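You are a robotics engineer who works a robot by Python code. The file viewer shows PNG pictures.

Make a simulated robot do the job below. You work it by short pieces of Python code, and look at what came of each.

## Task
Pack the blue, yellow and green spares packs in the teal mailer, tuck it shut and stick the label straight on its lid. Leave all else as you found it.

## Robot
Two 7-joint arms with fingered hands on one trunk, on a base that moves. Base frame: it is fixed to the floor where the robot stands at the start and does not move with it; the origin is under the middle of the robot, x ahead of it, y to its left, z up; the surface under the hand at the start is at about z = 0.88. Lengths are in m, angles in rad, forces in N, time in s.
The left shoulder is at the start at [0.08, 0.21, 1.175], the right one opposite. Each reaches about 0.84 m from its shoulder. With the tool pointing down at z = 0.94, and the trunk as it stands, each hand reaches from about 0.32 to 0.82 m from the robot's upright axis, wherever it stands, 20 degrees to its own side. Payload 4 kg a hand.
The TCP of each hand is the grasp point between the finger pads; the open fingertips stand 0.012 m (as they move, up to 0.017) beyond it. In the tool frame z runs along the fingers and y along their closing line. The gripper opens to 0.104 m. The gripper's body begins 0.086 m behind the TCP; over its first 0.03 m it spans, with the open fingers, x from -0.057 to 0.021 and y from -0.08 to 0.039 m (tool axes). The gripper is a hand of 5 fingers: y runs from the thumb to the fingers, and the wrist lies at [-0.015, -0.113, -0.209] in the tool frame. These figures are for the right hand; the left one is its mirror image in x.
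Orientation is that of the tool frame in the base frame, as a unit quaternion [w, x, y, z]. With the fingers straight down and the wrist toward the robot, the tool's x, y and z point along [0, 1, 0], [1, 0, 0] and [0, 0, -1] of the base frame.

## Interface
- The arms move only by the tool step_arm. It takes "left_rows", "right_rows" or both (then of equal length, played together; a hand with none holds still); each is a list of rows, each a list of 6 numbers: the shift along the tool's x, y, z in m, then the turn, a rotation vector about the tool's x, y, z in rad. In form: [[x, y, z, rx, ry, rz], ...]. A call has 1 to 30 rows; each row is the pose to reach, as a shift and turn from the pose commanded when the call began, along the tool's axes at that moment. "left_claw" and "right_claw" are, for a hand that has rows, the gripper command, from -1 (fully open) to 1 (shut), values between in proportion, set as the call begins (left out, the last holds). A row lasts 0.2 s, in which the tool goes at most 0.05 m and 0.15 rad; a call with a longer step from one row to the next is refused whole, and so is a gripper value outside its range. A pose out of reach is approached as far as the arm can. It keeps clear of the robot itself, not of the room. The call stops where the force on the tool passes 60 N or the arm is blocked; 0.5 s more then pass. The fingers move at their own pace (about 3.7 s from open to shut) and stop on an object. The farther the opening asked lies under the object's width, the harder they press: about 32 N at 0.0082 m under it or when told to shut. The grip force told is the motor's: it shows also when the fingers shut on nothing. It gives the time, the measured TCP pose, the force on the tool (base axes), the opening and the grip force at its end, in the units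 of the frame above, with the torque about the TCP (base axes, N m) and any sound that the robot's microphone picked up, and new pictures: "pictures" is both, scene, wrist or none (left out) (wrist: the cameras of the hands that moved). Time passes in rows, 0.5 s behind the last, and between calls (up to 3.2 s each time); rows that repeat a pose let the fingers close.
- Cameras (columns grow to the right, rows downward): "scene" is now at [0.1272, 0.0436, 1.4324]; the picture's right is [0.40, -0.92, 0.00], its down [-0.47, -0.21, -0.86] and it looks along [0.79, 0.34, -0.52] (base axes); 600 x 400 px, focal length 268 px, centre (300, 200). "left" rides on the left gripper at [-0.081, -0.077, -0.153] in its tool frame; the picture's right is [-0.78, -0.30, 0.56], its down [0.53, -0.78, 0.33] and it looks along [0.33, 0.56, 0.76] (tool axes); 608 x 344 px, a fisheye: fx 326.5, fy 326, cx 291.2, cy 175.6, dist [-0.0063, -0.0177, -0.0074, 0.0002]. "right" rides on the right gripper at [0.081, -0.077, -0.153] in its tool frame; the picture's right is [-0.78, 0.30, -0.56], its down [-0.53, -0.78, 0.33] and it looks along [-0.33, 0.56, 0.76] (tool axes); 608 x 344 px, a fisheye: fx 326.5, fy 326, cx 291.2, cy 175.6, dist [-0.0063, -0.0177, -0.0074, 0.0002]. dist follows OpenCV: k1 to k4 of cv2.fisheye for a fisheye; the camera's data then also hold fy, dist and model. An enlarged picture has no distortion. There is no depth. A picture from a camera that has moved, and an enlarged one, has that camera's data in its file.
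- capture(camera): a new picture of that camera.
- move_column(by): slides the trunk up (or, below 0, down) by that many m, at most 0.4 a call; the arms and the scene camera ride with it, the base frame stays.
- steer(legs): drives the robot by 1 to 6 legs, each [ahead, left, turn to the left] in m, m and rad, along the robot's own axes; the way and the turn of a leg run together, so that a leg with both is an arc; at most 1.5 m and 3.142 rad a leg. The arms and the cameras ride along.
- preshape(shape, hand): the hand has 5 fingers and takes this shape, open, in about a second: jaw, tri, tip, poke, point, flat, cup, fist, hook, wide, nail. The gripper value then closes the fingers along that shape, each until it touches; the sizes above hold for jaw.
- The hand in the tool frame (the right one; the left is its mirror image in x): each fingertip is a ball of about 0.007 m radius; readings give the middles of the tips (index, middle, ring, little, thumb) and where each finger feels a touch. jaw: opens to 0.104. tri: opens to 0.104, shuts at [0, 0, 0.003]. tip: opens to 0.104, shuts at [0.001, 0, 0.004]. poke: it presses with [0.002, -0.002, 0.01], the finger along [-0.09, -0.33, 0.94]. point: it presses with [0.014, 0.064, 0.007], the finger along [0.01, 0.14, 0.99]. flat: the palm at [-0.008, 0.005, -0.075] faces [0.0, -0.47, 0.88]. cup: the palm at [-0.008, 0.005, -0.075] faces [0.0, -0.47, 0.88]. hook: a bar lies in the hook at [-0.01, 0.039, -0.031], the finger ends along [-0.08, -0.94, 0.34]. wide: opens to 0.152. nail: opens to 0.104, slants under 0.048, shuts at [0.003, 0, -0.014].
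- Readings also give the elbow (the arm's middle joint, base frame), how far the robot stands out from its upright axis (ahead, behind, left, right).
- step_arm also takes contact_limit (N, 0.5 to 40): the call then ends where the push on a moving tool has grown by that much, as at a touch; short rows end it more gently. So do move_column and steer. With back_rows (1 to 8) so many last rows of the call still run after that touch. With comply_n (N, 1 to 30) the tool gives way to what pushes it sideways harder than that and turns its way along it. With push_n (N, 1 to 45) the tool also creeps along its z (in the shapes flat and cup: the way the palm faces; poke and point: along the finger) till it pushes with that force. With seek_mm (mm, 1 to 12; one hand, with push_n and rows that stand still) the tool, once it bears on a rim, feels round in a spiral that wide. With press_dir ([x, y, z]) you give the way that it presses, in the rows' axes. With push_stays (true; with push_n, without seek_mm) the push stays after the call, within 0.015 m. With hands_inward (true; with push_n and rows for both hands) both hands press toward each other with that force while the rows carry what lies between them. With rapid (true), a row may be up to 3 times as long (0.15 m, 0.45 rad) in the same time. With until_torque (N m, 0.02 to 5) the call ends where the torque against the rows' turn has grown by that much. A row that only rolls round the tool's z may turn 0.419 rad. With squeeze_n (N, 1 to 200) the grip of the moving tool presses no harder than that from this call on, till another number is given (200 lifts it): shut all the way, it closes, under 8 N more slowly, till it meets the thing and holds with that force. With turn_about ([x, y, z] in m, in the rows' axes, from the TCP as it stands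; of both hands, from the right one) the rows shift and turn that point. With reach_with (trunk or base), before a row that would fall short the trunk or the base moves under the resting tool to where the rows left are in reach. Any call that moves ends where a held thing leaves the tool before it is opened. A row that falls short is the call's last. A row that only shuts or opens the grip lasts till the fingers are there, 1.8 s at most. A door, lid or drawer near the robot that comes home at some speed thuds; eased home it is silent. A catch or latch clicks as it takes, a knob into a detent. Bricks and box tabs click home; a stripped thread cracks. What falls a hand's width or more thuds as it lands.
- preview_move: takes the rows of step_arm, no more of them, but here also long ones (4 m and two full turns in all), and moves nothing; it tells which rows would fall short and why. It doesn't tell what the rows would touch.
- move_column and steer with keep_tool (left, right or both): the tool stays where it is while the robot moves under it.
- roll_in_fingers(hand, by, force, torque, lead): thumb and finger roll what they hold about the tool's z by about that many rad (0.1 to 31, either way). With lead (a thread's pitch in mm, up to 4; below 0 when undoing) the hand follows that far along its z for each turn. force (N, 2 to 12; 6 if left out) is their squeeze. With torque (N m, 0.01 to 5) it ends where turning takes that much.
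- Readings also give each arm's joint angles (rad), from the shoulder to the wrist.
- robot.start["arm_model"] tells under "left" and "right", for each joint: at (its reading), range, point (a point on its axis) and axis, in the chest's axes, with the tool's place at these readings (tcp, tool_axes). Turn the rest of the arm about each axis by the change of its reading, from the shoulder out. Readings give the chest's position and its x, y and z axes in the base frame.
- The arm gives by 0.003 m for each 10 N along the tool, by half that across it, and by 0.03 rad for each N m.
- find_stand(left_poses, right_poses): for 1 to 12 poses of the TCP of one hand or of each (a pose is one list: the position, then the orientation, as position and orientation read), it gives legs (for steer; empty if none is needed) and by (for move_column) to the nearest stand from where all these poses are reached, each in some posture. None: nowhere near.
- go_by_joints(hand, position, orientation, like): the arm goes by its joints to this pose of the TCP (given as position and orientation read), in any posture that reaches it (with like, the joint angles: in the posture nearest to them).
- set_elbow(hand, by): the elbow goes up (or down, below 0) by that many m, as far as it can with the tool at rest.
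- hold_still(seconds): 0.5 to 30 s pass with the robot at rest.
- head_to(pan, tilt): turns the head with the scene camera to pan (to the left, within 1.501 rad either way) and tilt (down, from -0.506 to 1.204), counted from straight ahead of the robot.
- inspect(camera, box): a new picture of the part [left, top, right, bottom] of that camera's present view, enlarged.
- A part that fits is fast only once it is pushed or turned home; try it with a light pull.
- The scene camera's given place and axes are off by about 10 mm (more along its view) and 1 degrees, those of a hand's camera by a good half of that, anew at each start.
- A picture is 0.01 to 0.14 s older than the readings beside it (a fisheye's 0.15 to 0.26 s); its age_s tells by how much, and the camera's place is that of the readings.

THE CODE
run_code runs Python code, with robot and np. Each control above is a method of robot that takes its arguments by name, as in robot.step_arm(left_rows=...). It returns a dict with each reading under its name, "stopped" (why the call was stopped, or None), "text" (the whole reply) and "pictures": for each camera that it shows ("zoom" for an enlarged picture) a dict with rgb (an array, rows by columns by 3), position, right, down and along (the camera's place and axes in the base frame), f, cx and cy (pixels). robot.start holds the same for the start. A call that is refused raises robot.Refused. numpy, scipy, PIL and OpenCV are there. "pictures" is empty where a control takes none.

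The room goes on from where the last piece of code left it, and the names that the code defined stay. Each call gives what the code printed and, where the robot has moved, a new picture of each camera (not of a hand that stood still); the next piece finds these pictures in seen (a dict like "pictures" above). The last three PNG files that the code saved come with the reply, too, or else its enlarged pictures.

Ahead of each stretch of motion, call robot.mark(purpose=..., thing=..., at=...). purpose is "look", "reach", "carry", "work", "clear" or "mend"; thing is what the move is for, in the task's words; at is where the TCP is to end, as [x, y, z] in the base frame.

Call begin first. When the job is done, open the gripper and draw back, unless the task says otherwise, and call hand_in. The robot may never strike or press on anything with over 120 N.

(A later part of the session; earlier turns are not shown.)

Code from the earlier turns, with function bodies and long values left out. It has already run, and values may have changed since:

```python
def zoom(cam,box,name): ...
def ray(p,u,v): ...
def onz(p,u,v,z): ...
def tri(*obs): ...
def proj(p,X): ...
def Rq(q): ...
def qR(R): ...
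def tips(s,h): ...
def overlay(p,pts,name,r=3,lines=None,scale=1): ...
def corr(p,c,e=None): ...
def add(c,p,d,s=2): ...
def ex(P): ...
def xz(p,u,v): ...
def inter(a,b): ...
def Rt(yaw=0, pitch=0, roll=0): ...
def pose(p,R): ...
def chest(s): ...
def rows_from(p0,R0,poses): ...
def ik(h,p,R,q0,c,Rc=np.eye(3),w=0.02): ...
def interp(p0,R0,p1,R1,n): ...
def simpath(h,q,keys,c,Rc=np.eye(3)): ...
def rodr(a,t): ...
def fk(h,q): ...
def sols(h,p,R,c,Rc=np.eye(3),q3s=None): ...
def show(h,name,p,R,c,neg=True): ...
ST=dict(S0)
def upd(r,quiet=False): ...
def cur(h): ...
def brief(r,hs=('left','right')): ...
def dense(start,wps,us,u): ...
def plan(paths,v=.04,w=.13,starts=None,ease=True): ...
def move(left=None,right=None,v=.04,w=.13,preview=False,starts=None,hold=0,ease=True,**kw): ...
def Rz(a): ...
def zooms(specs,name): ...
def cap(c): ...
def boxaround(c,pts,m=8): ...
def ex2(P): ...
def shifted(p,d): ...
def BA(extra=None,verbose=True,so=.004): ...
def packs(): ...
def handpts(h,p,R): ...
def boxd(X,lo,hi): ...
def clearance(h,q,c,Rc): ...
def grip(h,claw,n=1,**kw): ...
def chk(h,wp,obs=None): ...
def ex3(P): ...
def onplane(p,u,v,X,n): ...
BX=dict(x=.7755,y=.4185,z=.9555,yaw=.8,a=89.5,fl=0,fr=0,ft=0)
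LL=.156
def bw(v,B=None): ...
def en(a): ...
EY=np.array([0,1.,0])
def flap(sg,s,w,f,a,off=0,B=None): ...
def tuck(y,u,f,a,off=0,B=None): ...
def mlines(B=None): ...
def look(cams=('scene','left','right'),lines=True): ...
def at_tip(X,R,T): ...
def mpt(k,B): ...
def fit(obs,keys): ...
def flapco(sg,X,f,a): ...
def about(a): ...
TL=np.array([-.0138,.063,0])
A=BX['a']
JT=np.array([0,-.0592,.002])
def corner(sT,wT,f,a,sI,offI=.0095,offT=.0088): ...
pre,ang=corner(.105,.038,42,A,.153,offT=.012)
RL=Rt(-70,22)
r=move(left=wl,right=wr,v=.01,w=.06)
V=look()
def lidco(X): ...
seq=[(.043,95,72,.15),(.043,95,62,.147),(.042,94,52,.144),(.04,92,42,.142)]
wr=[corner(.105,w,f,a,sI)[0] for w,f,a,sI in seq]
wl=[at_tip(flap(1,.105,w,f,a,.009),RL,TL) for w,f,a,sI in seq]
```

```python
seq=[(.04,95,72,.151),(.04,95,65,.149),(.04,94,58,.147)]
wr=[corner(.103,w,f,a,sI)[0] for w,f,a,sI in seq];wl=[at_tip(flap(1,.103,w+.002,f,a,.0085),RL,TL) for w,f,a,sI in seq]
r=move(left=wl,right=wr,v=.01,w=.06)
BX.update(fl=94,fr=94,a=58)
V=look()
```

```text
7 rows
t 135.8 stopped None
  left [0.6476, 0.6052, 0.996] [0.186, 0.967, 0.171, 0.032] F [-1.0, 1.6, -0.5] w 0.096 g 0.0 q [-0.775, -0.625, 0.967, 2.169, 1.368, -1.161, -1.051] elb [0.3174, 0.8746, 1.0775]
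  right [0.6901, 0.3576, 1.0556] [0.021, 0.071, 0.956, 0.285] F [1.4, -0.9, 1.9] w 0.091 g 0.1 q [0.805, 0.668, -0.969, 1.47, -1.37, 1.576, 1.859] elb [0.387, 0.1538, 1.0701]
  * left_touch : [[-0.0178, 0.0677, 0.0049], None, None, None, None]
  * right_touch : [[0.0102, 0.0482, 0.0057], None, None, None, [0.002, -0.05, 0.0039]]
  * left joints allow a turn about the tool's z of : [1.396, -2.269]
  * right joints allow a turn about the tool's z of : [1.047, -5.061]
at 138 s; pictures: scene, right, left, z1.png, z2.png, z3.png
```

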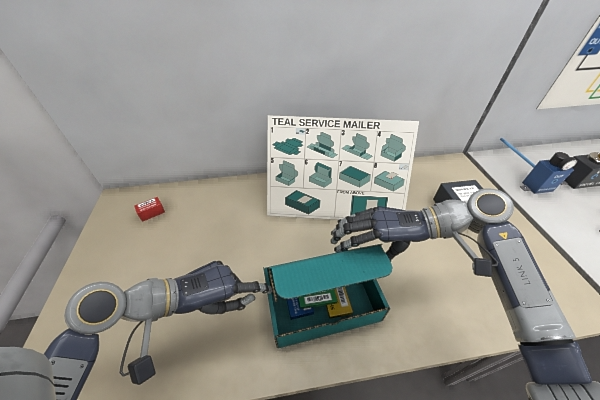

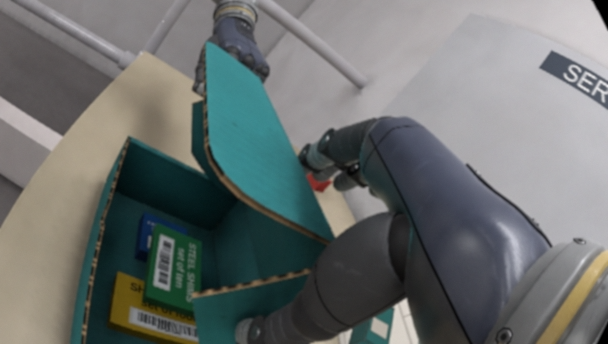

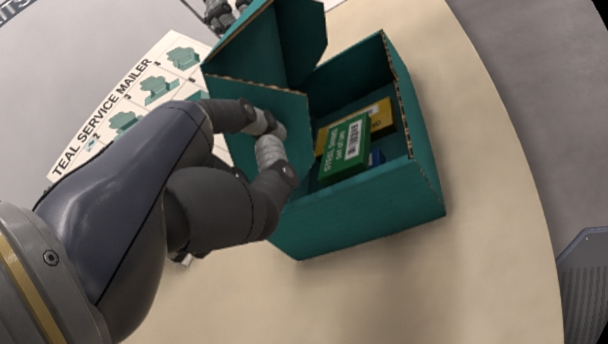

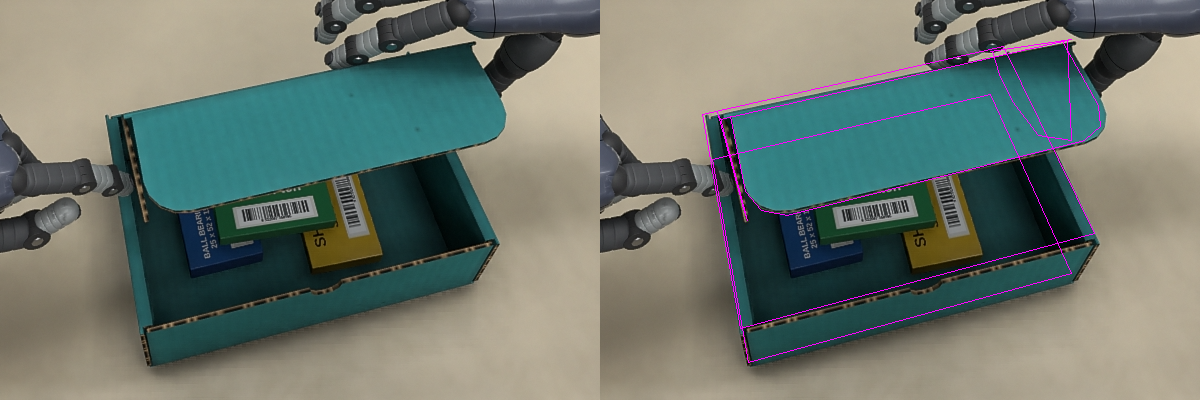

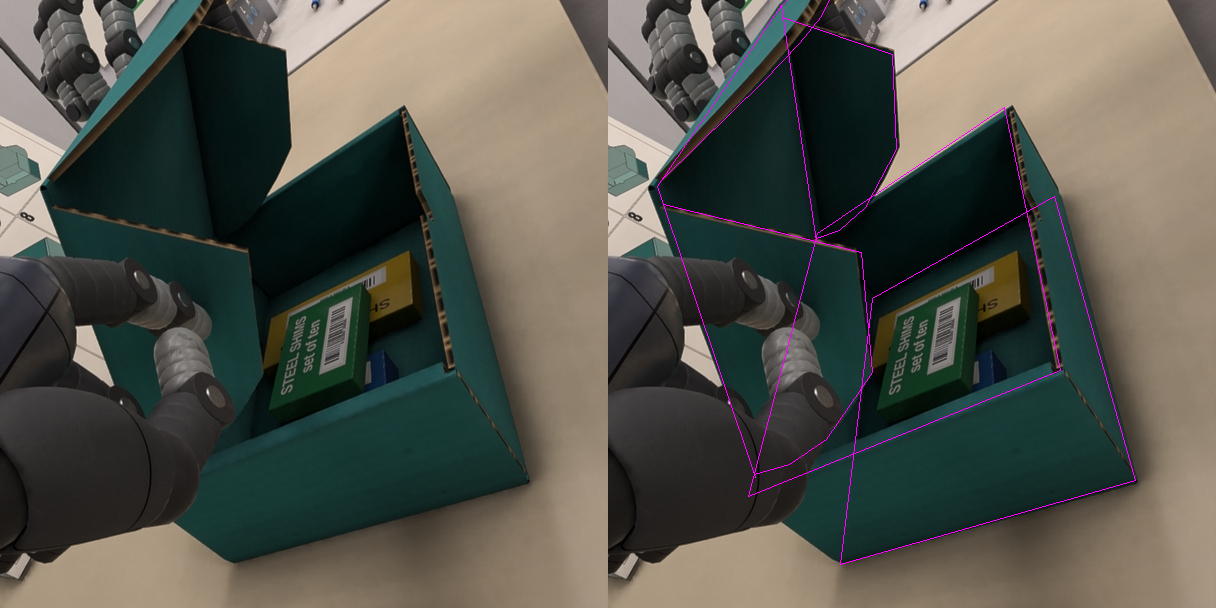

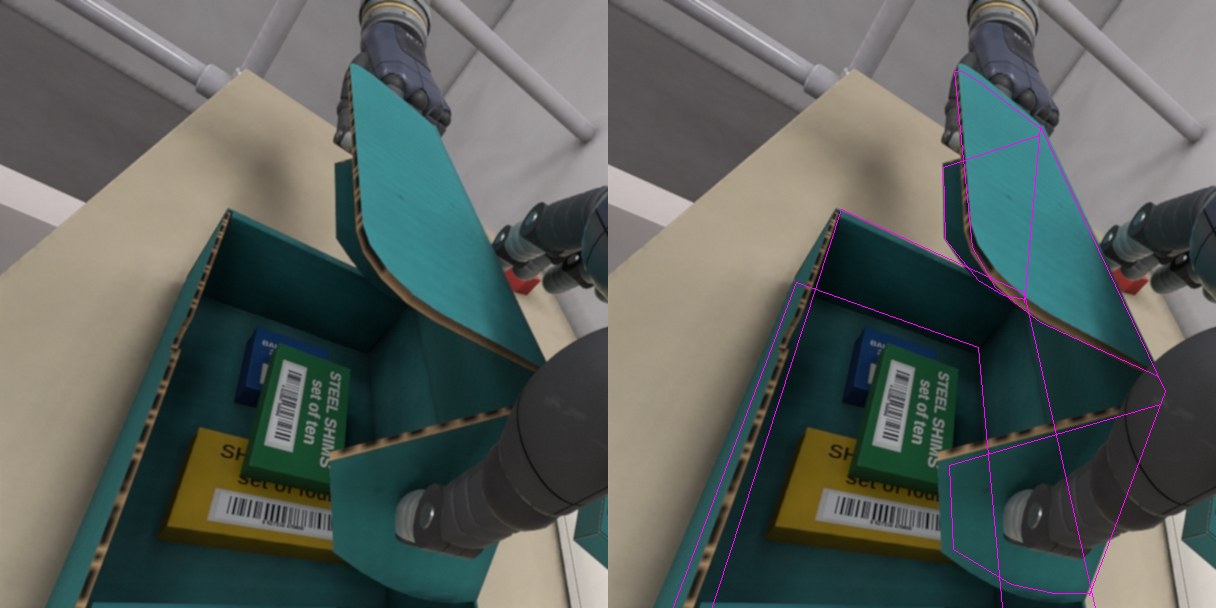

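```python
fit([(V['scene'],dict(CL=(121,115),LF=(146,221),FLb=(148,366),FRt=(499,242),CR=(474,41),BLt=(106,117),TL=(188,212),TR=(488,143))),(V['left'],dict(BLb=(234,564),FLb=(530,482),LF=(248,250),FRt=(404,106),RF=(286,52),RR=(291,146),CL=(41,187))),(V['right'],dict(FLt=(229,209),RF=(330,456),RR=(335,553),LF=(336,162),LR=(336,237)))],['x','y','yaw','a','fl','fr','ft'])
print(flapco(-1,tips(ST,'right')[4],BX['fr'],BX['a']),flapco(1,tips(ST,'left')[0],BX['fl'],BX['a']),lidco(tips(ST,'right')[0]))
seq=[(.039,94,53,.146),(.039,93,47,.143),(.038,92,40,.14)]
wr=[corner(.103,w,f,a,sI)[0] for w,f,a,sI in seq];wl=[at_tip(flap(1,.103,w+.002,f,a,.0085),RL,TL) for w,f,a,sI in seq]
r=move(left=wl,right=wr,v=.01,w=.06)
BX.update(fl=92,fr=92,a=40);Y=BX['yaw']
V=look()
for yw,pt in((-18,30),(-18,45),(0,35)):
    R=Rt(yw,pt)
    w_=[at_tip(flap(1,.13,.02,90,40,.035),Rt(-55,25),TL),at_tip(tuck(.1,.04,57,40,.04),Rt(-35,28),TL),at_tip(tuck(0,.04,57,40,.015),R,TL),at_tip(tuck(0,.045,110,36,.009),R,TL),at_tip(tuck(0,.04,110,20,.009),R,TL)]
    r=move(left=w_,preview=True)
```

```text
{'x': 0.7551, 'y': 0.4364, 'z': 0.9555, 'yaw': 5.4145, 'a': 58.9643, 'fl': 92.9648, 'fr': 94.1072, 'ft': 56.5777} res mm [ 0.2  1.2 -0.5 -0.1  0.  -0.4 -1.4 -1.6  0.1  0.2 -0.7 -1.1 -1.   0.4 -0.8 -0.7  0.4 -1.5  0.6 -0.7  0.9 -0.2 -0.1 -1.7  0.6 -2.5  0.7 -1.4  1.4 -1.   1.4
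 -0.7  1.5  1.1  1.  -2.2  0.1  1.3  0.9 -0.4]
[0.1015 0.0372 0.0077] [0.1007 0.0435 0.0076] [ 0.1407 -0.0269  0.0072]
6 rows
t 141.6 stopped None
  left [0.6331, 0.6051, 0.9689] [0.191, 0.966, 0.17, 0.031] F [-1.9, 1.7, 0.1] w 0.096 g 0.0 q [-0.681, -0.684, 0.815, 2.124, 1.398, -1.066, -1.176] elb [0.2968, 0.8743, 1.0901]
  right [0.6623, 0.357, 1.0258] [-0.001, -0.007, 0.962, 0.275] F [1.0, -2.5, 2.2] w 0.0912 g 0.1 q [0.805, 0.663, -1.021, 1.403, -1.363, 1.693, 1.721] elb [0.3874, 0.1532, 1.0725]
  * left_touch : [[-0.018, 0.067, 0.0055], None, None, None, None]
  * right_touch : [[0.0086, 0.0504, 0.0074], None, None, None, [0.0015, -0.051, 0.0039]]
  * left joints allow a turn about the tool's z of : [1.571, -1.222]
  * right joints allow a turn about the tool's z of : [1.222, -4.887]
12 rows: left hand would fall short: row 5, 6, 7, 8, 9, 10, 11, 12 (row 5: the arm would meet the robot's body; short by 0.032 m and 0.087 rad; another posture of the arm reaches the last pose; with reach_with the robot looks for a place from which the rows are in reach)
left fingertips at the last pose, as now bent (base frame): [[0.599, 0.422, 0.968], [0.522, 0.472, 0.982], [0.522, 0.488, 0.985], [0.523, 0.5, 0.989], [0.559, 0.431, 0.975]]
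13 rows: left hand would fall short: row 5, 6, 7, 8, 9, 10, 11, 12, 13 (row 5: joint 2 at its end (1 is at the shoulder); short by 0.023 m and 0.07 rad; another posture of the arm reaches the last pose; with reach_with the robot looks for a place from which the rows are in reach)
left fingertips at the last pose, as now bent (base frame): [[0.599, 0.422, 0.968], [0.522, 0.473, 0.959], [0.521, 0.489, 0.96], [0.521, 0.501, 0.964], [0.559, 0.431, 0.964]]
14 rows: left hand would fall short: row 5, 6, 7, 8, 9, 10, 11, 12, 13, 14 (row 5: the arm would meet the robot's body; short by 0.031 m and 0.087 rad; another posture of the arm reaches the last pose; with reach_with the robot looks for a place from which the rows are in reach)
left fingertips at the last pose, as now bent (base frame): [[0.6, 0.422, 0.968], [0.51, 0.446, 0.974], [0.504, 0.461, 0.977], [0.501, 0.473, 0.981], [0.558, 0.418, 0.971]]
at 144 s; pictures: scene, right, left, z1.png, z2.png, z3.png
```

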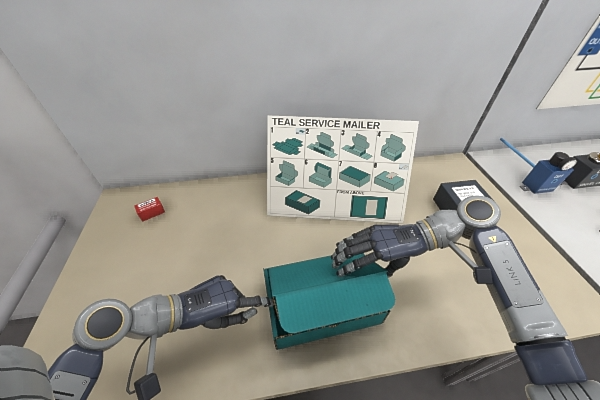

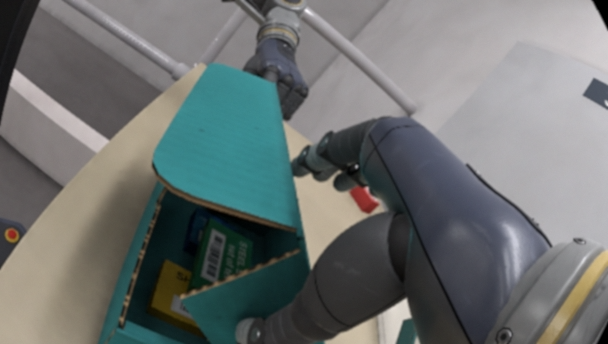

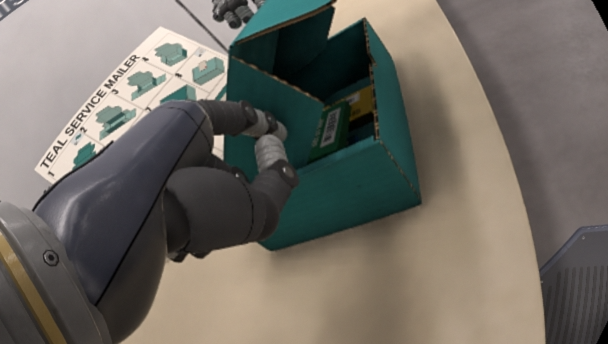

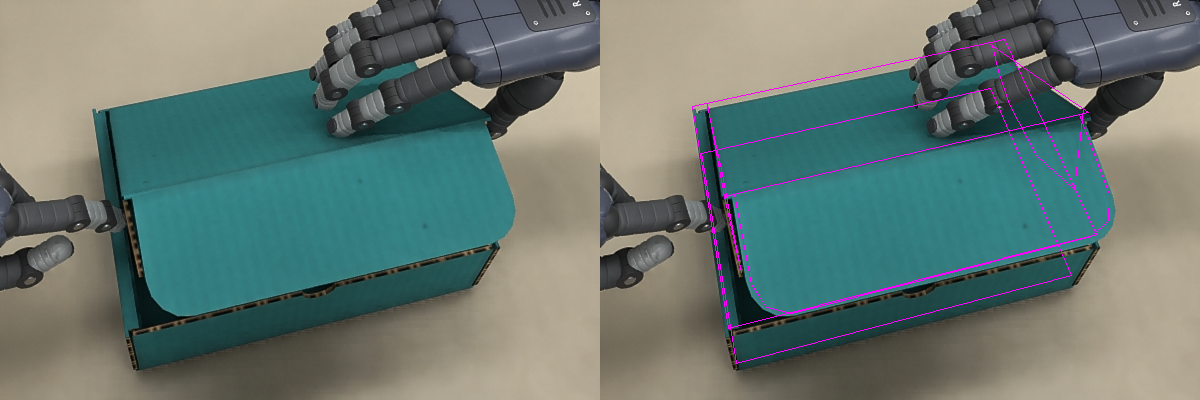

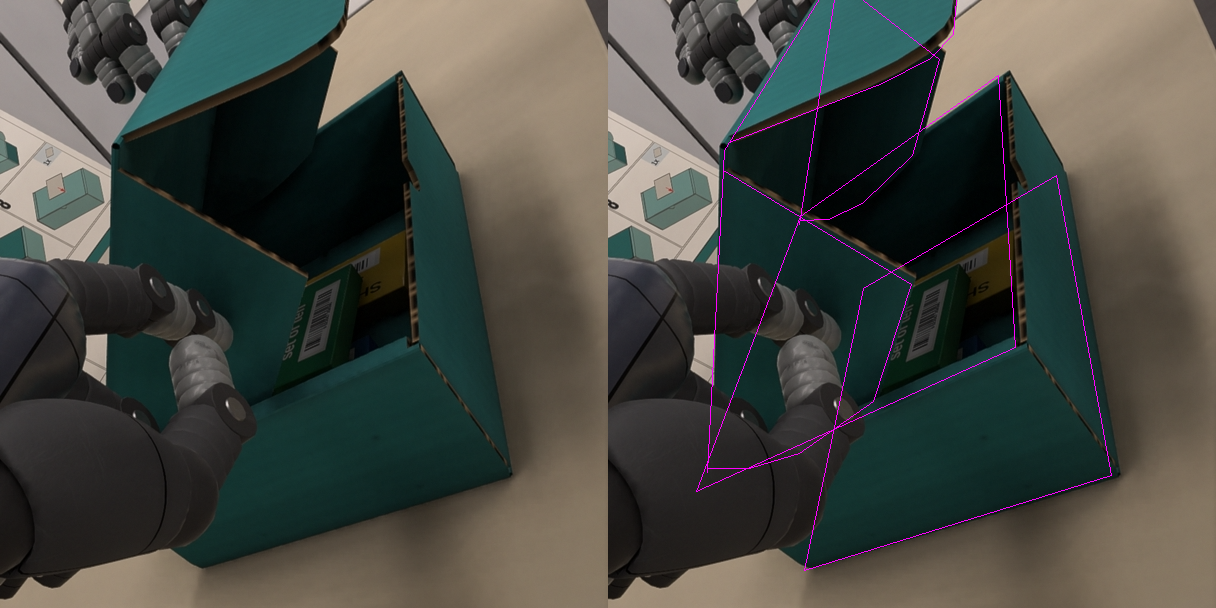

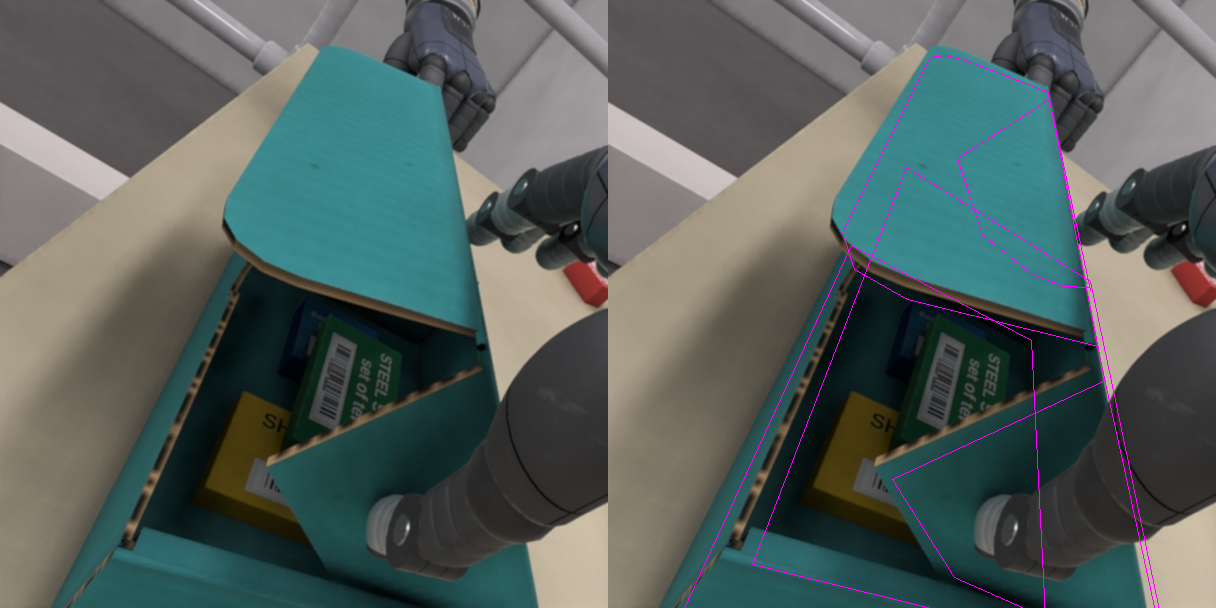

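```python
fit([(V['scene'],dict(CL=(122,196),LF=(142,276),FLb=(137,371),FRt=(501,245),CR=(491,118),BLt=(92,111),TL=(183,316),TR=(497,241))),(V['left'],dict(BLb=(202,569),FLb=(513,476),LF=(307,276),FRt=(400,70),RF=(336,50),CL=(113,146))),(V['right'],dict(RF=(268,464),CR=(482,347),FRt=(108,562)))],['x','y','yaw','a','fl','fr','ft'])
li=lidco(tips(ST,'right')[0]);print(li,ST['right_fingertips']);A=BX['a'];Y=BX['yaw']
def lidpt(s,y,off,a):
    e,n=en(a);return bw(e*s+y*EY-n*off)
def hp(h,p,R):
    s=-1 if h=='left' else 1;L=[]
    for x in(.006,-.011,-.028,-.043):
        L+=[[x,.059,.003,.008],[x,.064,-.018,.009],[x,.06,-.04,.01],[x,.04,-.07,.014],[x,.015,-.088,.018]]
    L+=[[0,-.06,.002,.009],[0,-.058,-.02,.01],[0,-.048,-.045,.013],[0,-.035,-.07,.02],[-.015,-.02,-.11,.036],[-.015,-.071,-.153,.042],[-.015,-.113,-.209,.052],[.087,-.085,-.165,.026],[.05,-.075,-.155,.012]]
    L=np.array(L);L[:,0]*=s;return p+L[:,:3]@R.T,L[:,3]
def hh(l,r):
    X,a=hp('left',*l);Z,b=hp('right',*r);D=np.linalg.norm(X[:,None]-Z[None],axis=2)-a[:,None]-b[None];return round(float(D.min()),3),tuple(int(i) for i in np.unravel_index(D.argmin(),D.shape))
JI=np.array(ST['right_fingertips'][0])
RR=Rt(90+Y,14)
for yw,yt in((10,.0),(20,-.005),(15,0),(5,.005)):
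    RT=Rt(Y+yw,16)
    print(yw,yt,[hh(at_tip(tuck(yt,u,f,a,o),RT,JT),at_tip(lidpt(.132,li[1],.008,a),RR,JI)) for u,f,a,o in[(.036,57,A,.02),(.036,57,A,.009),(.044,108,36,.009),(.047,110,21,.009)]])
RT=Rt(Y+12,16)
wl=[at_tip(flap(1,.115,.025,90,A,.04),Rt(-62,21),TL),([.635,.61,1.05],Rt(-35,19)),([.645,.52,1.085],Rt(0,17)),at_tip(tuck(0,.036,57,A,.018),RT,JT),at_tip(tuck(0,.044,108,36,.009),RT,JT),at_tip(tuck(0,.047,110,21,.009),RT,JT)]
print([x[0] for x in wl])
r=move(left=wl,preview=True)
```

```text
{'x': 0.7499, 'y': 0.4353, 'z': 0.9555, 'yaw': 4.6026, 'a': 41.1687, 'fl': 92.8166, 'fr': 91.8733, 'ft': 52.3639} res mm [ 0.5  1.2 -0.4 -0.3 -1.4 -0.7 -1.4  0.   0.4 -0.2  1.3 -0.7  3.9 -0.1 -0.   0.3 -0.1 -0.5  0.2 -0.1 -0.2 -0.5  0.8 -0.7  1.1 -0.8 -0.1 -1.1  0.6 -0.2  0.6
 -0.   3.1 -2.9]
[ 0.1338 -0.0231  0.0076] [[0.0053, 0.0529, 0.0053], [-0.0109, 0.0594, 0.0039], [-0.0275, 0.0586, 0.0009], [-0.0429, 0.0573, -0.0181], [0.0011, -0.0574, 0.0013]]
10 0.0 [(0.023, (0, 17)), (0.018, (0, 16)), (0.014, (4, 2)), (0.005, (4, 7))]
20 -0.005 [(0.036, (0, 16)), (0.032, (0, 16)), (0.016, (4, 2)), (0.006, (23, 1))]
15 0 [(0.032, (0, 16)), (0.027, (0, 16)), (0.017, (4, 2)), (0.008, (23, 1))]
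5 0.005 [(0.019, (0, 17)), (0.014, (0, 16)), (0.013, (2, 16)), (0.006, (4, 7))]
[array([0.6195, 0.6379, 0.9898]), [0.635, 0.61, 1.05], [0.645, 0.52, 1.085], array([0.6474, 0.4388, 1.0839]), array([0.656 , 0.4395, 1.0264]), array([0.6489, 0.4389, 0.9828])]
16 rows: left hand would fall short: row 5, 6, 7, 8, 9, 10, 11, 12, 13, 14, 15, 16 (row 5: the arm would meet the robot's body; short by 0.01 m and 0.07 rad; another posture of the arm reaches the last pose; with reach_with the robot looks for a place from which the rows are in reach)
left fingertips at the last pose, as now bent (base frame): [[0.709, 0.443, 0.999], [0.624, 0.442, 1.035], [0.615, 0.455, 1.039], [0.611, 0.466, 1.043], [0.675, 0.428, 1.016]]
at 146 s; pictures: scene, left
```

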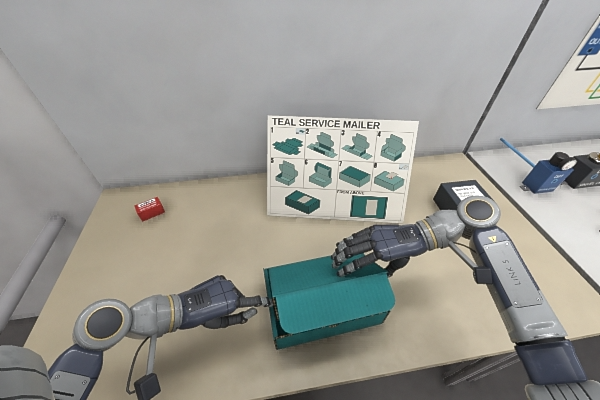

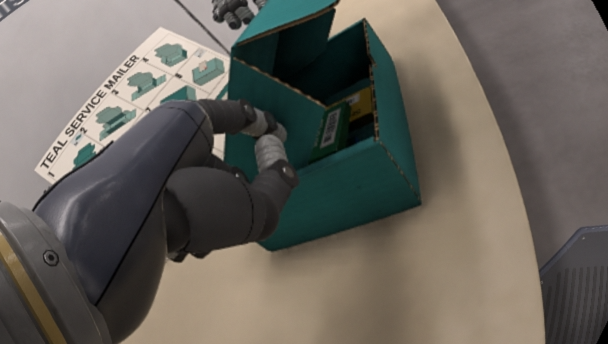

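```python
robot.mark(purpose='reach',thing='tuck flap of the teal mailer',at=[.647,.439,1.084])
wl=[at_tip(flap(1,.112,.03,90,A,.035),Rt(-64,21),TL),([.65,.61,1.055],Rt(-38,18))]
wr=[at_tip(lidpt(li[0],li[1],li[2],A),Rt(90+Y+1,24),JI),at_tip(lidpt(li[0]-.001,li[1]-.001,li[2],A-1),RR,JI)]
r=move(left=wl,right=wr,preview=True)
if 'short' not in r['text']:
    r=move(left=wl,right=wr,v=.025,w=.09)
    x,y,h=ST['robot x, y, heading'];d=Rz(-np.degrees(h))@np.array([.16-x,.34-y,0]);th=-h
    Vm=np.array([[np.sin(th),-(1-np.cos(th))],[1-np.cos(th),np.sin(th)]])/th;al=np.linalg.solve(Vm,d[:2]);print(al,th)
    V=look(('scene','right'))
```

```text
7 rows: left hand would fall short: row 6, 7 (row 6: the arm would meet the robot's body; short by 0.007 m and 0.035 rad; the last pose is in reach with the trunk moved by 0.05 m; with reach_with the robot looks for a place from which the rows are in reach)
left fingertips at the last pose, as now bent (base frame): [[0.687, 0.562, 1.074], [0.637, 0.633, 1.107], [0.642, 0.647, 1.11], [0.649, 0.658, 1.115], [0.655, 0.583, 1.09]]
right fingertips at the last pose, as now bent (base frame): [[0.655, 0.402, 1.045], [0.671, 0.411, 1.047], [0.687, 0.412, 1.051], [0.703, 0.407, 1.069], [0.669, 0.297, 1.023]]
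at 147 s; pictures: scene
```

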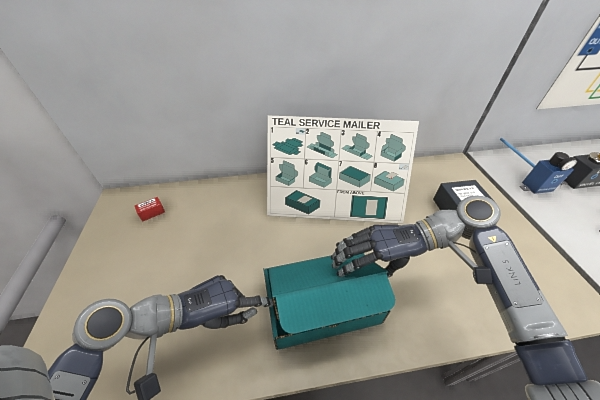

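```python
wl=[at_tip(flap(1,.112,.03,90,A,.03),Rt(-66,21),TL),([.655,.625,1.025],Rt(-55,18))]
r=move(left=wl,right=wr,preview=True)
if 'short' not in r['text']:
    r=move(left=wl,right=wr,v=.025,w=.09)
    x,y,h=ST['robot x, y, heading'];d=Rz(-np.degrees(h))@np.array([.16-x,.34-y,0]);th=-h
    Vm=np.array([[np.sin(th),-(1-np.cos(th))],[1-np.cos(th),np.sin(th)]])/th;al=np.linalg.solve(Vm,d[:2]);print(al,th)
    V=look(('scene','right'))
```

```text
5 rows: every row is in reach
left fingertips at the last pose, as now bent (base frame): [[0.677, 0.568, 1.044], [0.649, 0.651, 1.077], [0.659, 0.663, 1.081], [0.668, 0.671, 1.085], [0.652, 0.597, 1.06]]
right fingertips at the last pose, as now bent (base frame): [[0.656, 0.401, 1.044], [0.671, 0.411, 1.047], [0.687, 0.412, 1.051], [0.703, 0.407, 1.069], [0.669, 0.297, 1.023]]
6 rows
t 150.5 stopped None
  left [0.6562, 0.6252, 1.0234] [0.149, 0.942, 0.297, 0.048] F [-0.2, -0.4, 0.3] w 0.096 g 0.0 q [-0.67, -0.663, 0.929, 2.349, 1.141, -1.1, -0.721] elb [0.3015, 0.8683, 1.0834]
  right [0.6658, 0.3521, 1.0384] [-0.008, -0.042, 0.992, 0.119] F [2.5, 0.2, 1.7] w 0.1008 g 0.1 q [0.724, 0.838, -1.08, 1.524, -1.494, 1.689, 1.897] elb [0.4198, 0.1265, 1.1074]
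  * right_touch : [[0.0097, 0.0538, 0.0105], None, None, None, None]
  * left joints allow a turn about the tool's z of : [1.571, -0.698]
  * right joints allow a turn about the tool's z of : [1.222, -4.887]
[-0.1078 -0.2169] 0.268
at 150 s; pictures: scene, right, left, z1.png, z2.png
```

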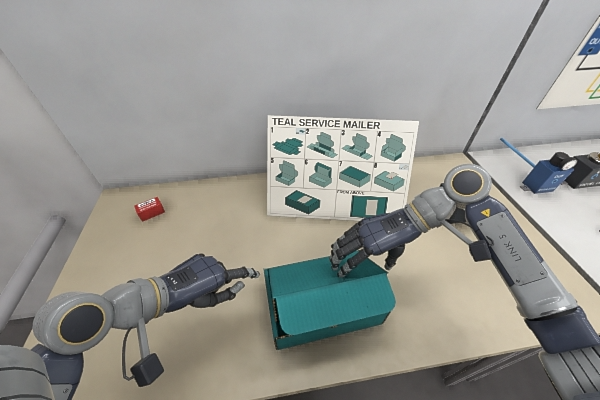

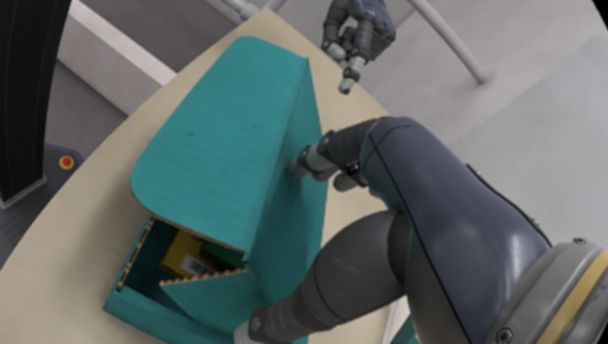

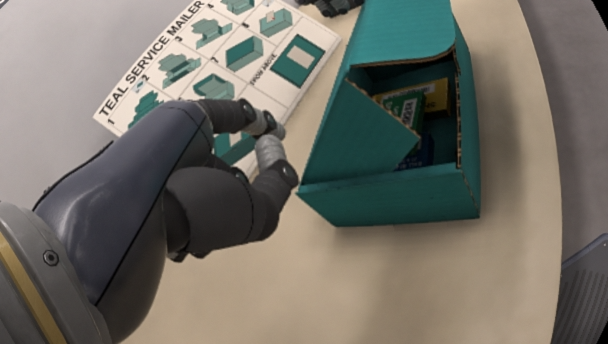

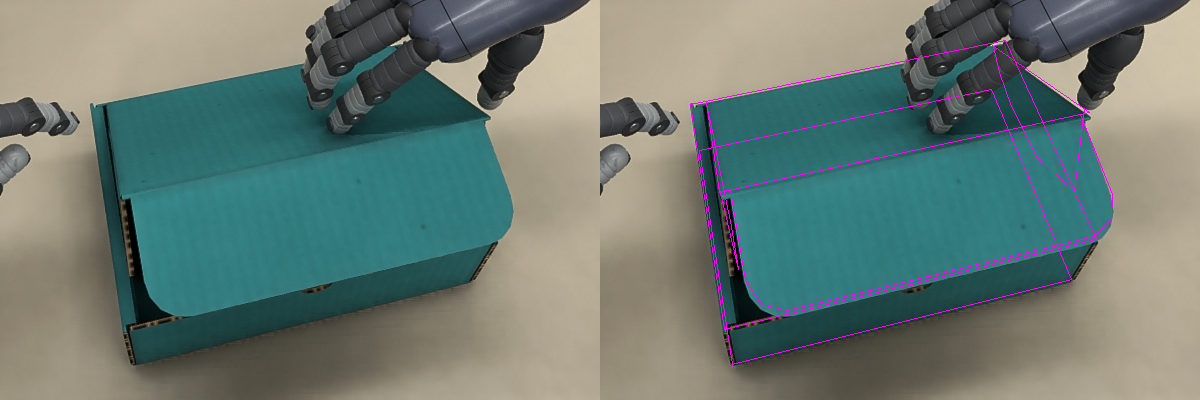

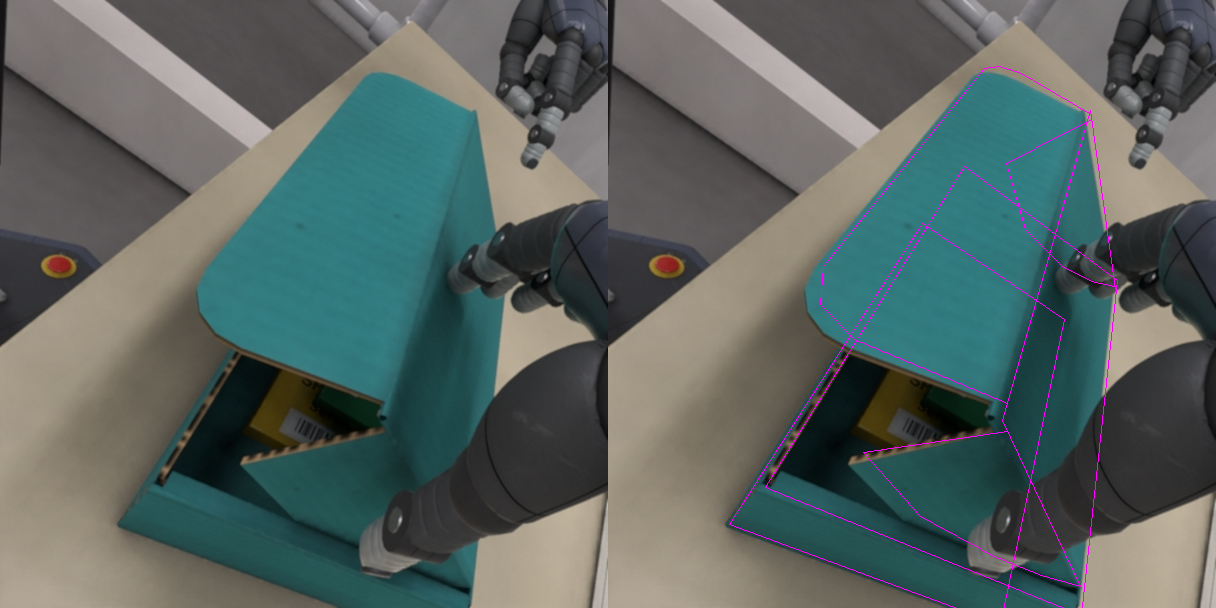

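```python
r=upd(robot.steer(legs=[[float(al[0]),float(al[1]),float(th)]],keep_tool='both'),True);brief(r);print(r['robot x, y, heading'],r['chest position'])
V=look(('scene','right'))
```

```text
t 155.7 stopped None
  left [0.6564, 0.6252, 1.023] [0.15, 0.942, 0.297, 0.047] F [0.0, -0.1, -0.9] w 0.096 g 0.1 q [-1.819, -0.843, 1.951, 1.487, 1.616, -1.283, -1.065] elb [0.2785, 0.7668, 1.1135]
  right [0.6658, 0.3525, 1.038] [-0.006, -0.042, 0.992, 0.119] F [1.3, 0.6, 0.8] w 0.1011 g 0.0 q [0.38, 0.958, -0.998, 1.236, -1.583, 1.36, 2.068] elb [0.4553, 0.0275, 1.1328]
  * right_touch : [[0.0106, 0.0522, 0.0105], None, None, None, None]
[0.1584, 0.3369, -0.0] [0.1639, 0.341, 1.3148]
at 156 s; pictures: scene, z1.png, z2.png
```

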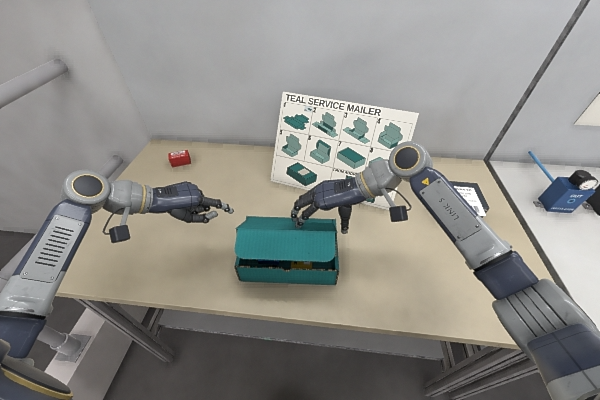

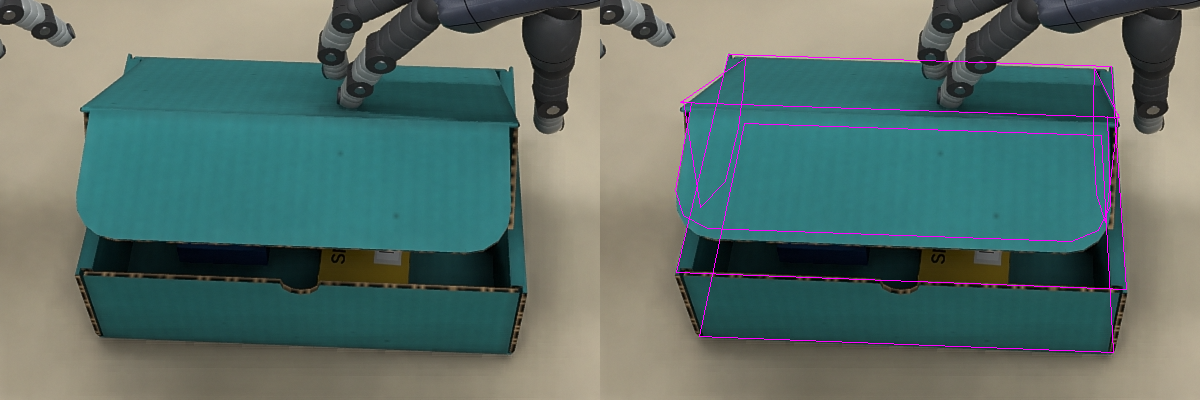

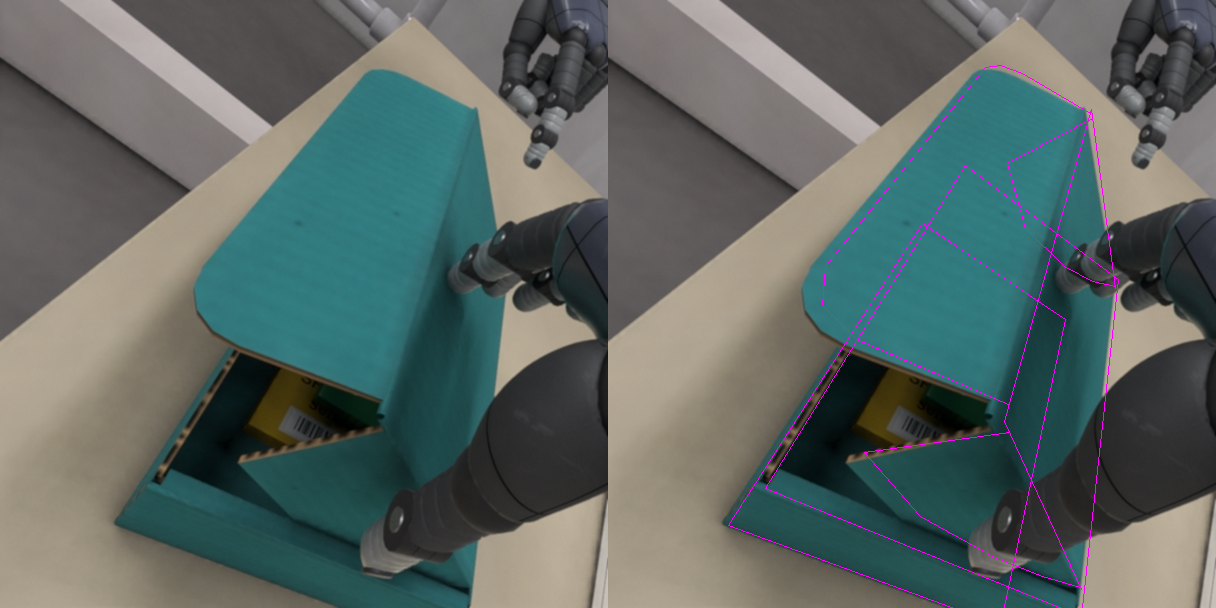

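```python
fit([(V['scene'],dict(CL=(80,109),FLb=(99,338),FLt=(76,272),FRt=(527,292),FRb=(514,354),CR=(520,124),BLt=(129,54),BRt=(513,67),TL=(112,240),TR=(471,252))),(V['right'],dict(RF=(239,460),CR=(381,416),FRb=(114,521),CL=(475,109)))],['x','y','yaw','a','fr','ft'])
li=lidco(tips(ST,'right')[0]);print(li);A=BX['a'];Y=BX['yaw'];F0=BX['ft']
for yw,pt in((-15,25),(-15,35)):
    R=Rt(yw,pt)
    w_=[at_tip(tuck(.12,.035,F0,A,.035),Rt(-38,22),TL),at_tip(tuck(.04,.04,F0,A,.03),Rt(-22,24),TL),at_tip(tuck(-.02,.04,F0,A,.013),R,TL),at_tip(tuck(-.02,.047,110,36,.009),R,TL),at_tip(tuck(-.02,.045,110,21,.009),R,TL)]
    r=move(left=w_,preview=True)
```

```text
{'x': 0.7486, 'y': 0.4345, 'z': 0.9555, 'yaw': 4.3671, 'a': 40.047, 'fl': 92.8166, 'fr': 88.5286, 'ft': 55.7555} res mm [ 0.2  0.5 -0.1 -0.4  0.3  1.2 -0.3  0.4 -0.3  0.7 -0.1  0.9  0.2  1.1  0.1  1.3 -1.3 -0.1 -0.1  1.1  1.3  0.7  0.1  0.9  1.5  1.5  1.8  0.4]
[ 0.1296 -0.0264  0.0067]
12 rows: every row is in reach
left fingertips at the last pose, as now bent (base frame): [[0.595, 0.403, 0.968], [0.516, 0.448, 0.99], [0.515, 0.464, 0.993], [0.516, 0.476, 0.997], [0.554, 0.409, 0.978]]
12 rows: every row is in reach
left fingertips at the last pose, as now bent (base frame): [[0.594, 0.403, 0.968], [0.514, 0.449, 0.974], [0.512, 0.465, 0.976], [0.513, 0.477, 0.98], [0.553, 0.409, 0.971]]
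at 156 s; pictures: scene
```

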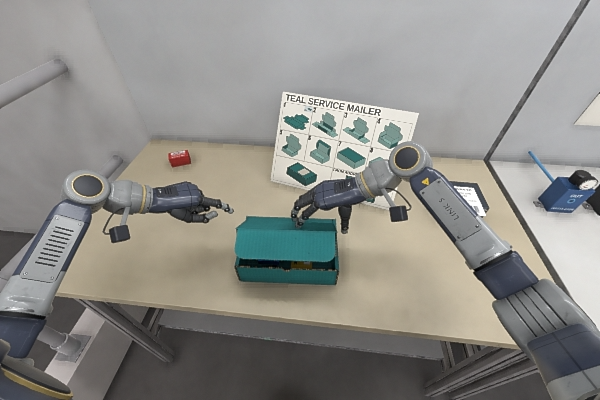

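```python
RF_=Rt(-12,25);JI=np.array(ST['right_fingertips'][0]);RR=cur('right')[1]
w_=[at_tip(tuck(.14,.02,F0,A,.038),Rt(-42,21),TL),at_tip(tuck(.05,.038,F0,A,.035),Rt(-22,24),TL),at_tip(tuck(-.022,.04,F0,A,.014),RF_,TL)]
robot.mark(purpose='reach',thing='tuck flap of the teal mailer',at=[float(x) for x in w_[-1][0]])
r=move(left=w_,v=.03)
seq=[(.04,62,A),(.043,78,A-1),(.046,95,A-2),(.048,108,A-4)]
wl=[at_tip(tuck(-.022,u,f,a,.009),RF_,TL) for u,f,a in seq];wr=[at_tip(lidpt(li[0]+.001*i/3,li[1],li[2]-.001*i/3,a),RR,JI) for i,(u,f,a) in enumerate(seq)]
robot.mark(purpose='work',thing='tuck flap of the teal mailer',at=[float(x) for x in wl[-1][0]])
r=move(left=wl,right=wr,v=.009)
BX.update(ft=108,a=A-4)
V=look()
```

```text
12 rows
t 158.8 stopped None
  left [0.5359, 0.4242, 1.0336] [0.168, 0.759, 0.614, 0.138] F [-0.5, 0.3, 1.2] w 0.096 g 0.1 q [-0.447, -0.431, -0.093, 2.363, -0.393, -0.897, 0.37] elb [0.1128, 0.6166, 1.05]
  * right_touch : [[0.0088, 0.0513, 0.0104], None, None, None, None]
  * left joints allow a turn about the tool's z of : [1.571, -1.222]
8 rows
t 161.6 stopped None
  left [0.5478, 0.427, 0.9765] [0.17, 0.76, 0.612, 0.137] F [-1.0, -1.0, 2.3] w 0.096 g 0.0 q [-0.426, -0.475, -0.051, 2.187, -0.387, -0.674, 0.41] elb [0.0995, 0.6162, 1.0571]
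  right [0.658, 0.3505, 1.0316] [-0.005, -0.042, 0.992, 0.121] F [0.7, -0.7, 0.8] w 0.1028 g 0.0 q [0.394, 0.934, -1.011, 1.253, -1.593, 1.353, 2.063] elb [0.4488, 0.0235, 1.1275]
  * left_touch : [[-0.0085, 0.0683, 0.0055], None, None, None, None]
  * right_touch : [[0.0098, 0.0568, 0.0079], None, None, None, None]
  * left joints allow a turn about the tool's z of : [1.571, -1.396]
  * right joints allow a turn about the tool's z of : [0.698, -5.411]
at 162 s; pictures: scene, right, left, z1.png, z2.png, z3.png
```

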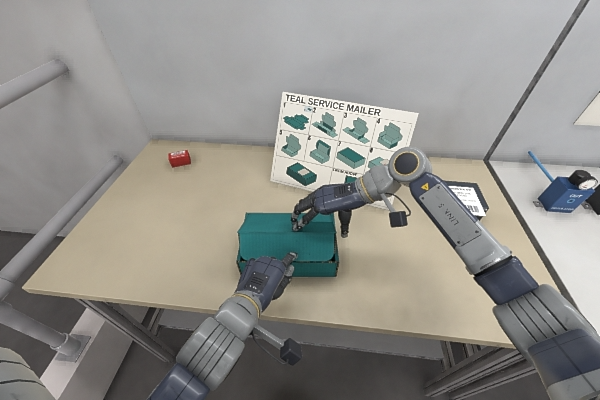

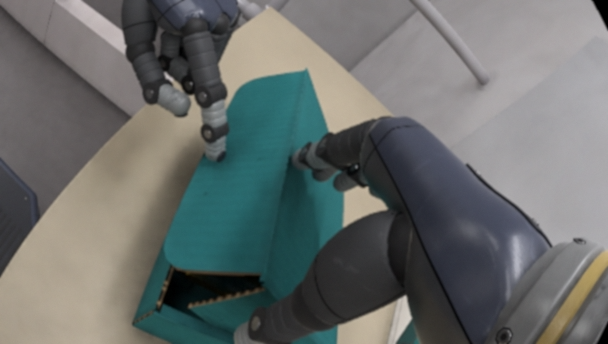

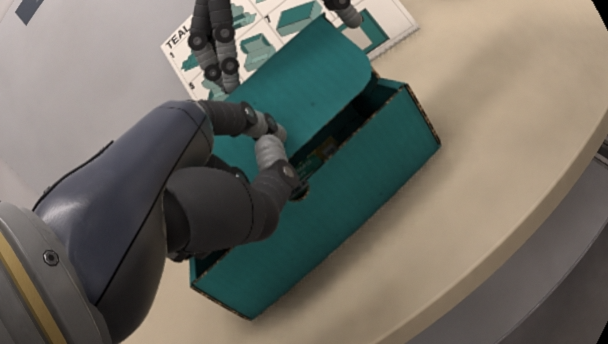

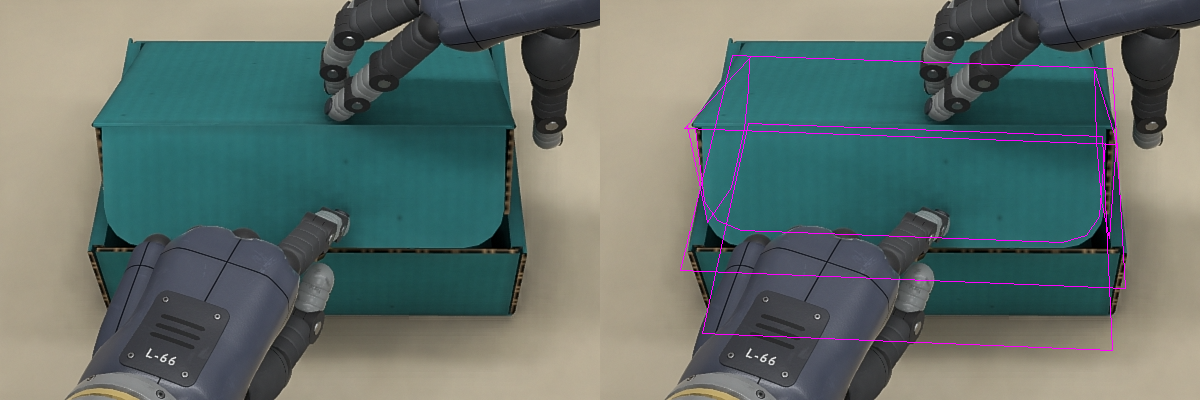

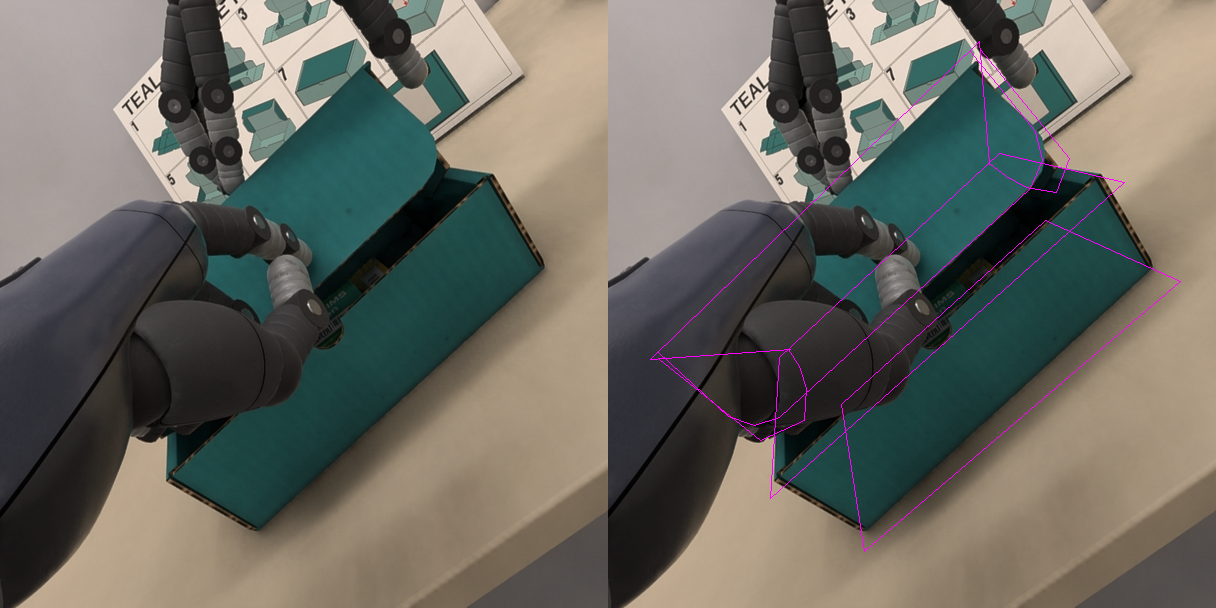

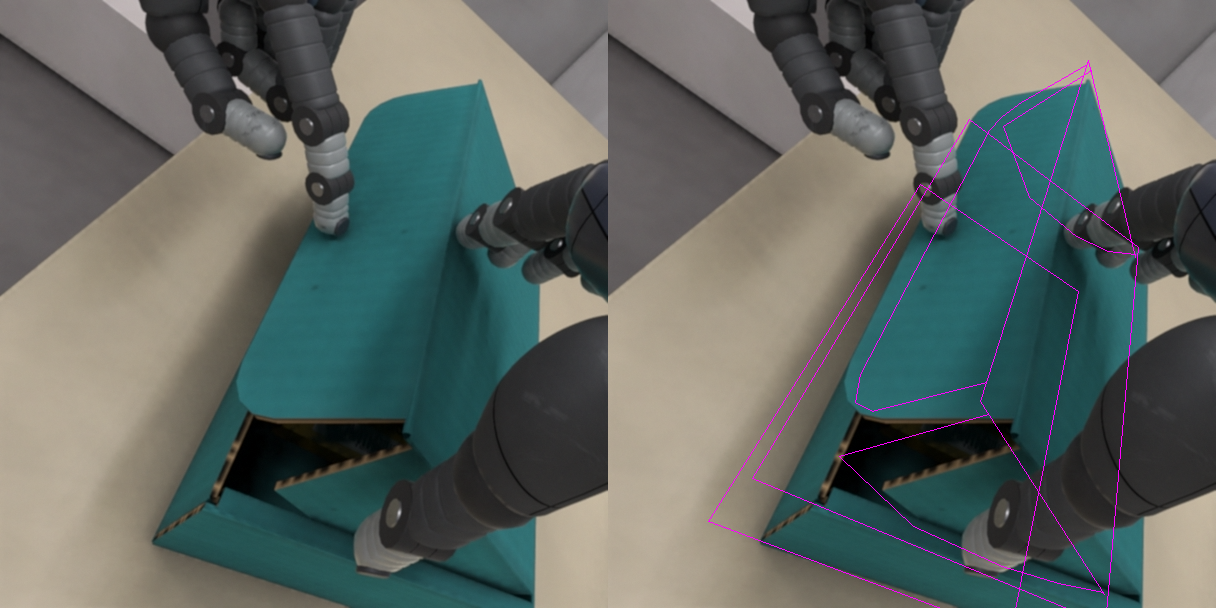

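```python
fit([(V['scene'],dict(CL=(92,125),FLt=(87,249),FRt=(528,252),FRb=(514,316),CR=(516,126),BLt=(130,39),BRt=(507,39),TL=(138,246),TR=(470,248))),(V['right'],dict(RF=(276,486),CR=(407,435),FRb=(152,542),CL=(480,81))),(V['left'],dict(FLt=(166,480),FLb=(259,531),FRb=(545,267),FRt=(494,175),CR=(367,63)))],['x','y','yaw','a','fr','ft'])
def tuckco(X):
    B=BX;v=Rz(B['yaw']).T@(np.array(X)-bw([0,0,0]));e,n=en(B['a']);v=v-e*LL;f=np.radians(B['ft'])
    return np.array([v[1],v@(e*np.cos(f)+n*np.sin(f)),v@(e*np.sin(f)-n*np.cos(f))])
print(lidco(tips(ST,'right')[0]),tuckco(tips(ST,'left')[0]),ST['right_fingertips'][0],ST['left_fingertips'][0])
print(Rz(BX['yaw']).T@(tuck(0,.067,BX['ft'],BX['a'])-bw([0,0,0])))
```

```text
{'x': 0.7665, 'y': 0.4403, 'z': 0.9555, 'yaw': 6.5424, 'a': 32.4315, 'fl': 92.8166, 'fr': 89.79, 'ft': 81.7537} res mm [-0.  -0.1  1.1  0.2 -1.3  0.1 -0.4 -0.3 -0.3  0.6  0.1  0.2 -2.1  1.4  1.4  0.6 -1.7  0.7  0.6  0.2 -0.1  1.4 -0.5  1.2  1.6 -0.4 -0.4 -0.7 -2.4  0.5  0.8
 -0.1 -1.2 -0.6  1.4 -1.6]
[ 0.1503 -0.0205  0.0078] [-0.0189  0.0527  0.0045] [0.0063, 0.0572, 0.0028] [-0.013, 0.0621, 0.0009]
[-0.1753  0.      0.0328]
at 162 s; pictures: none, as the robot has not moved
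```

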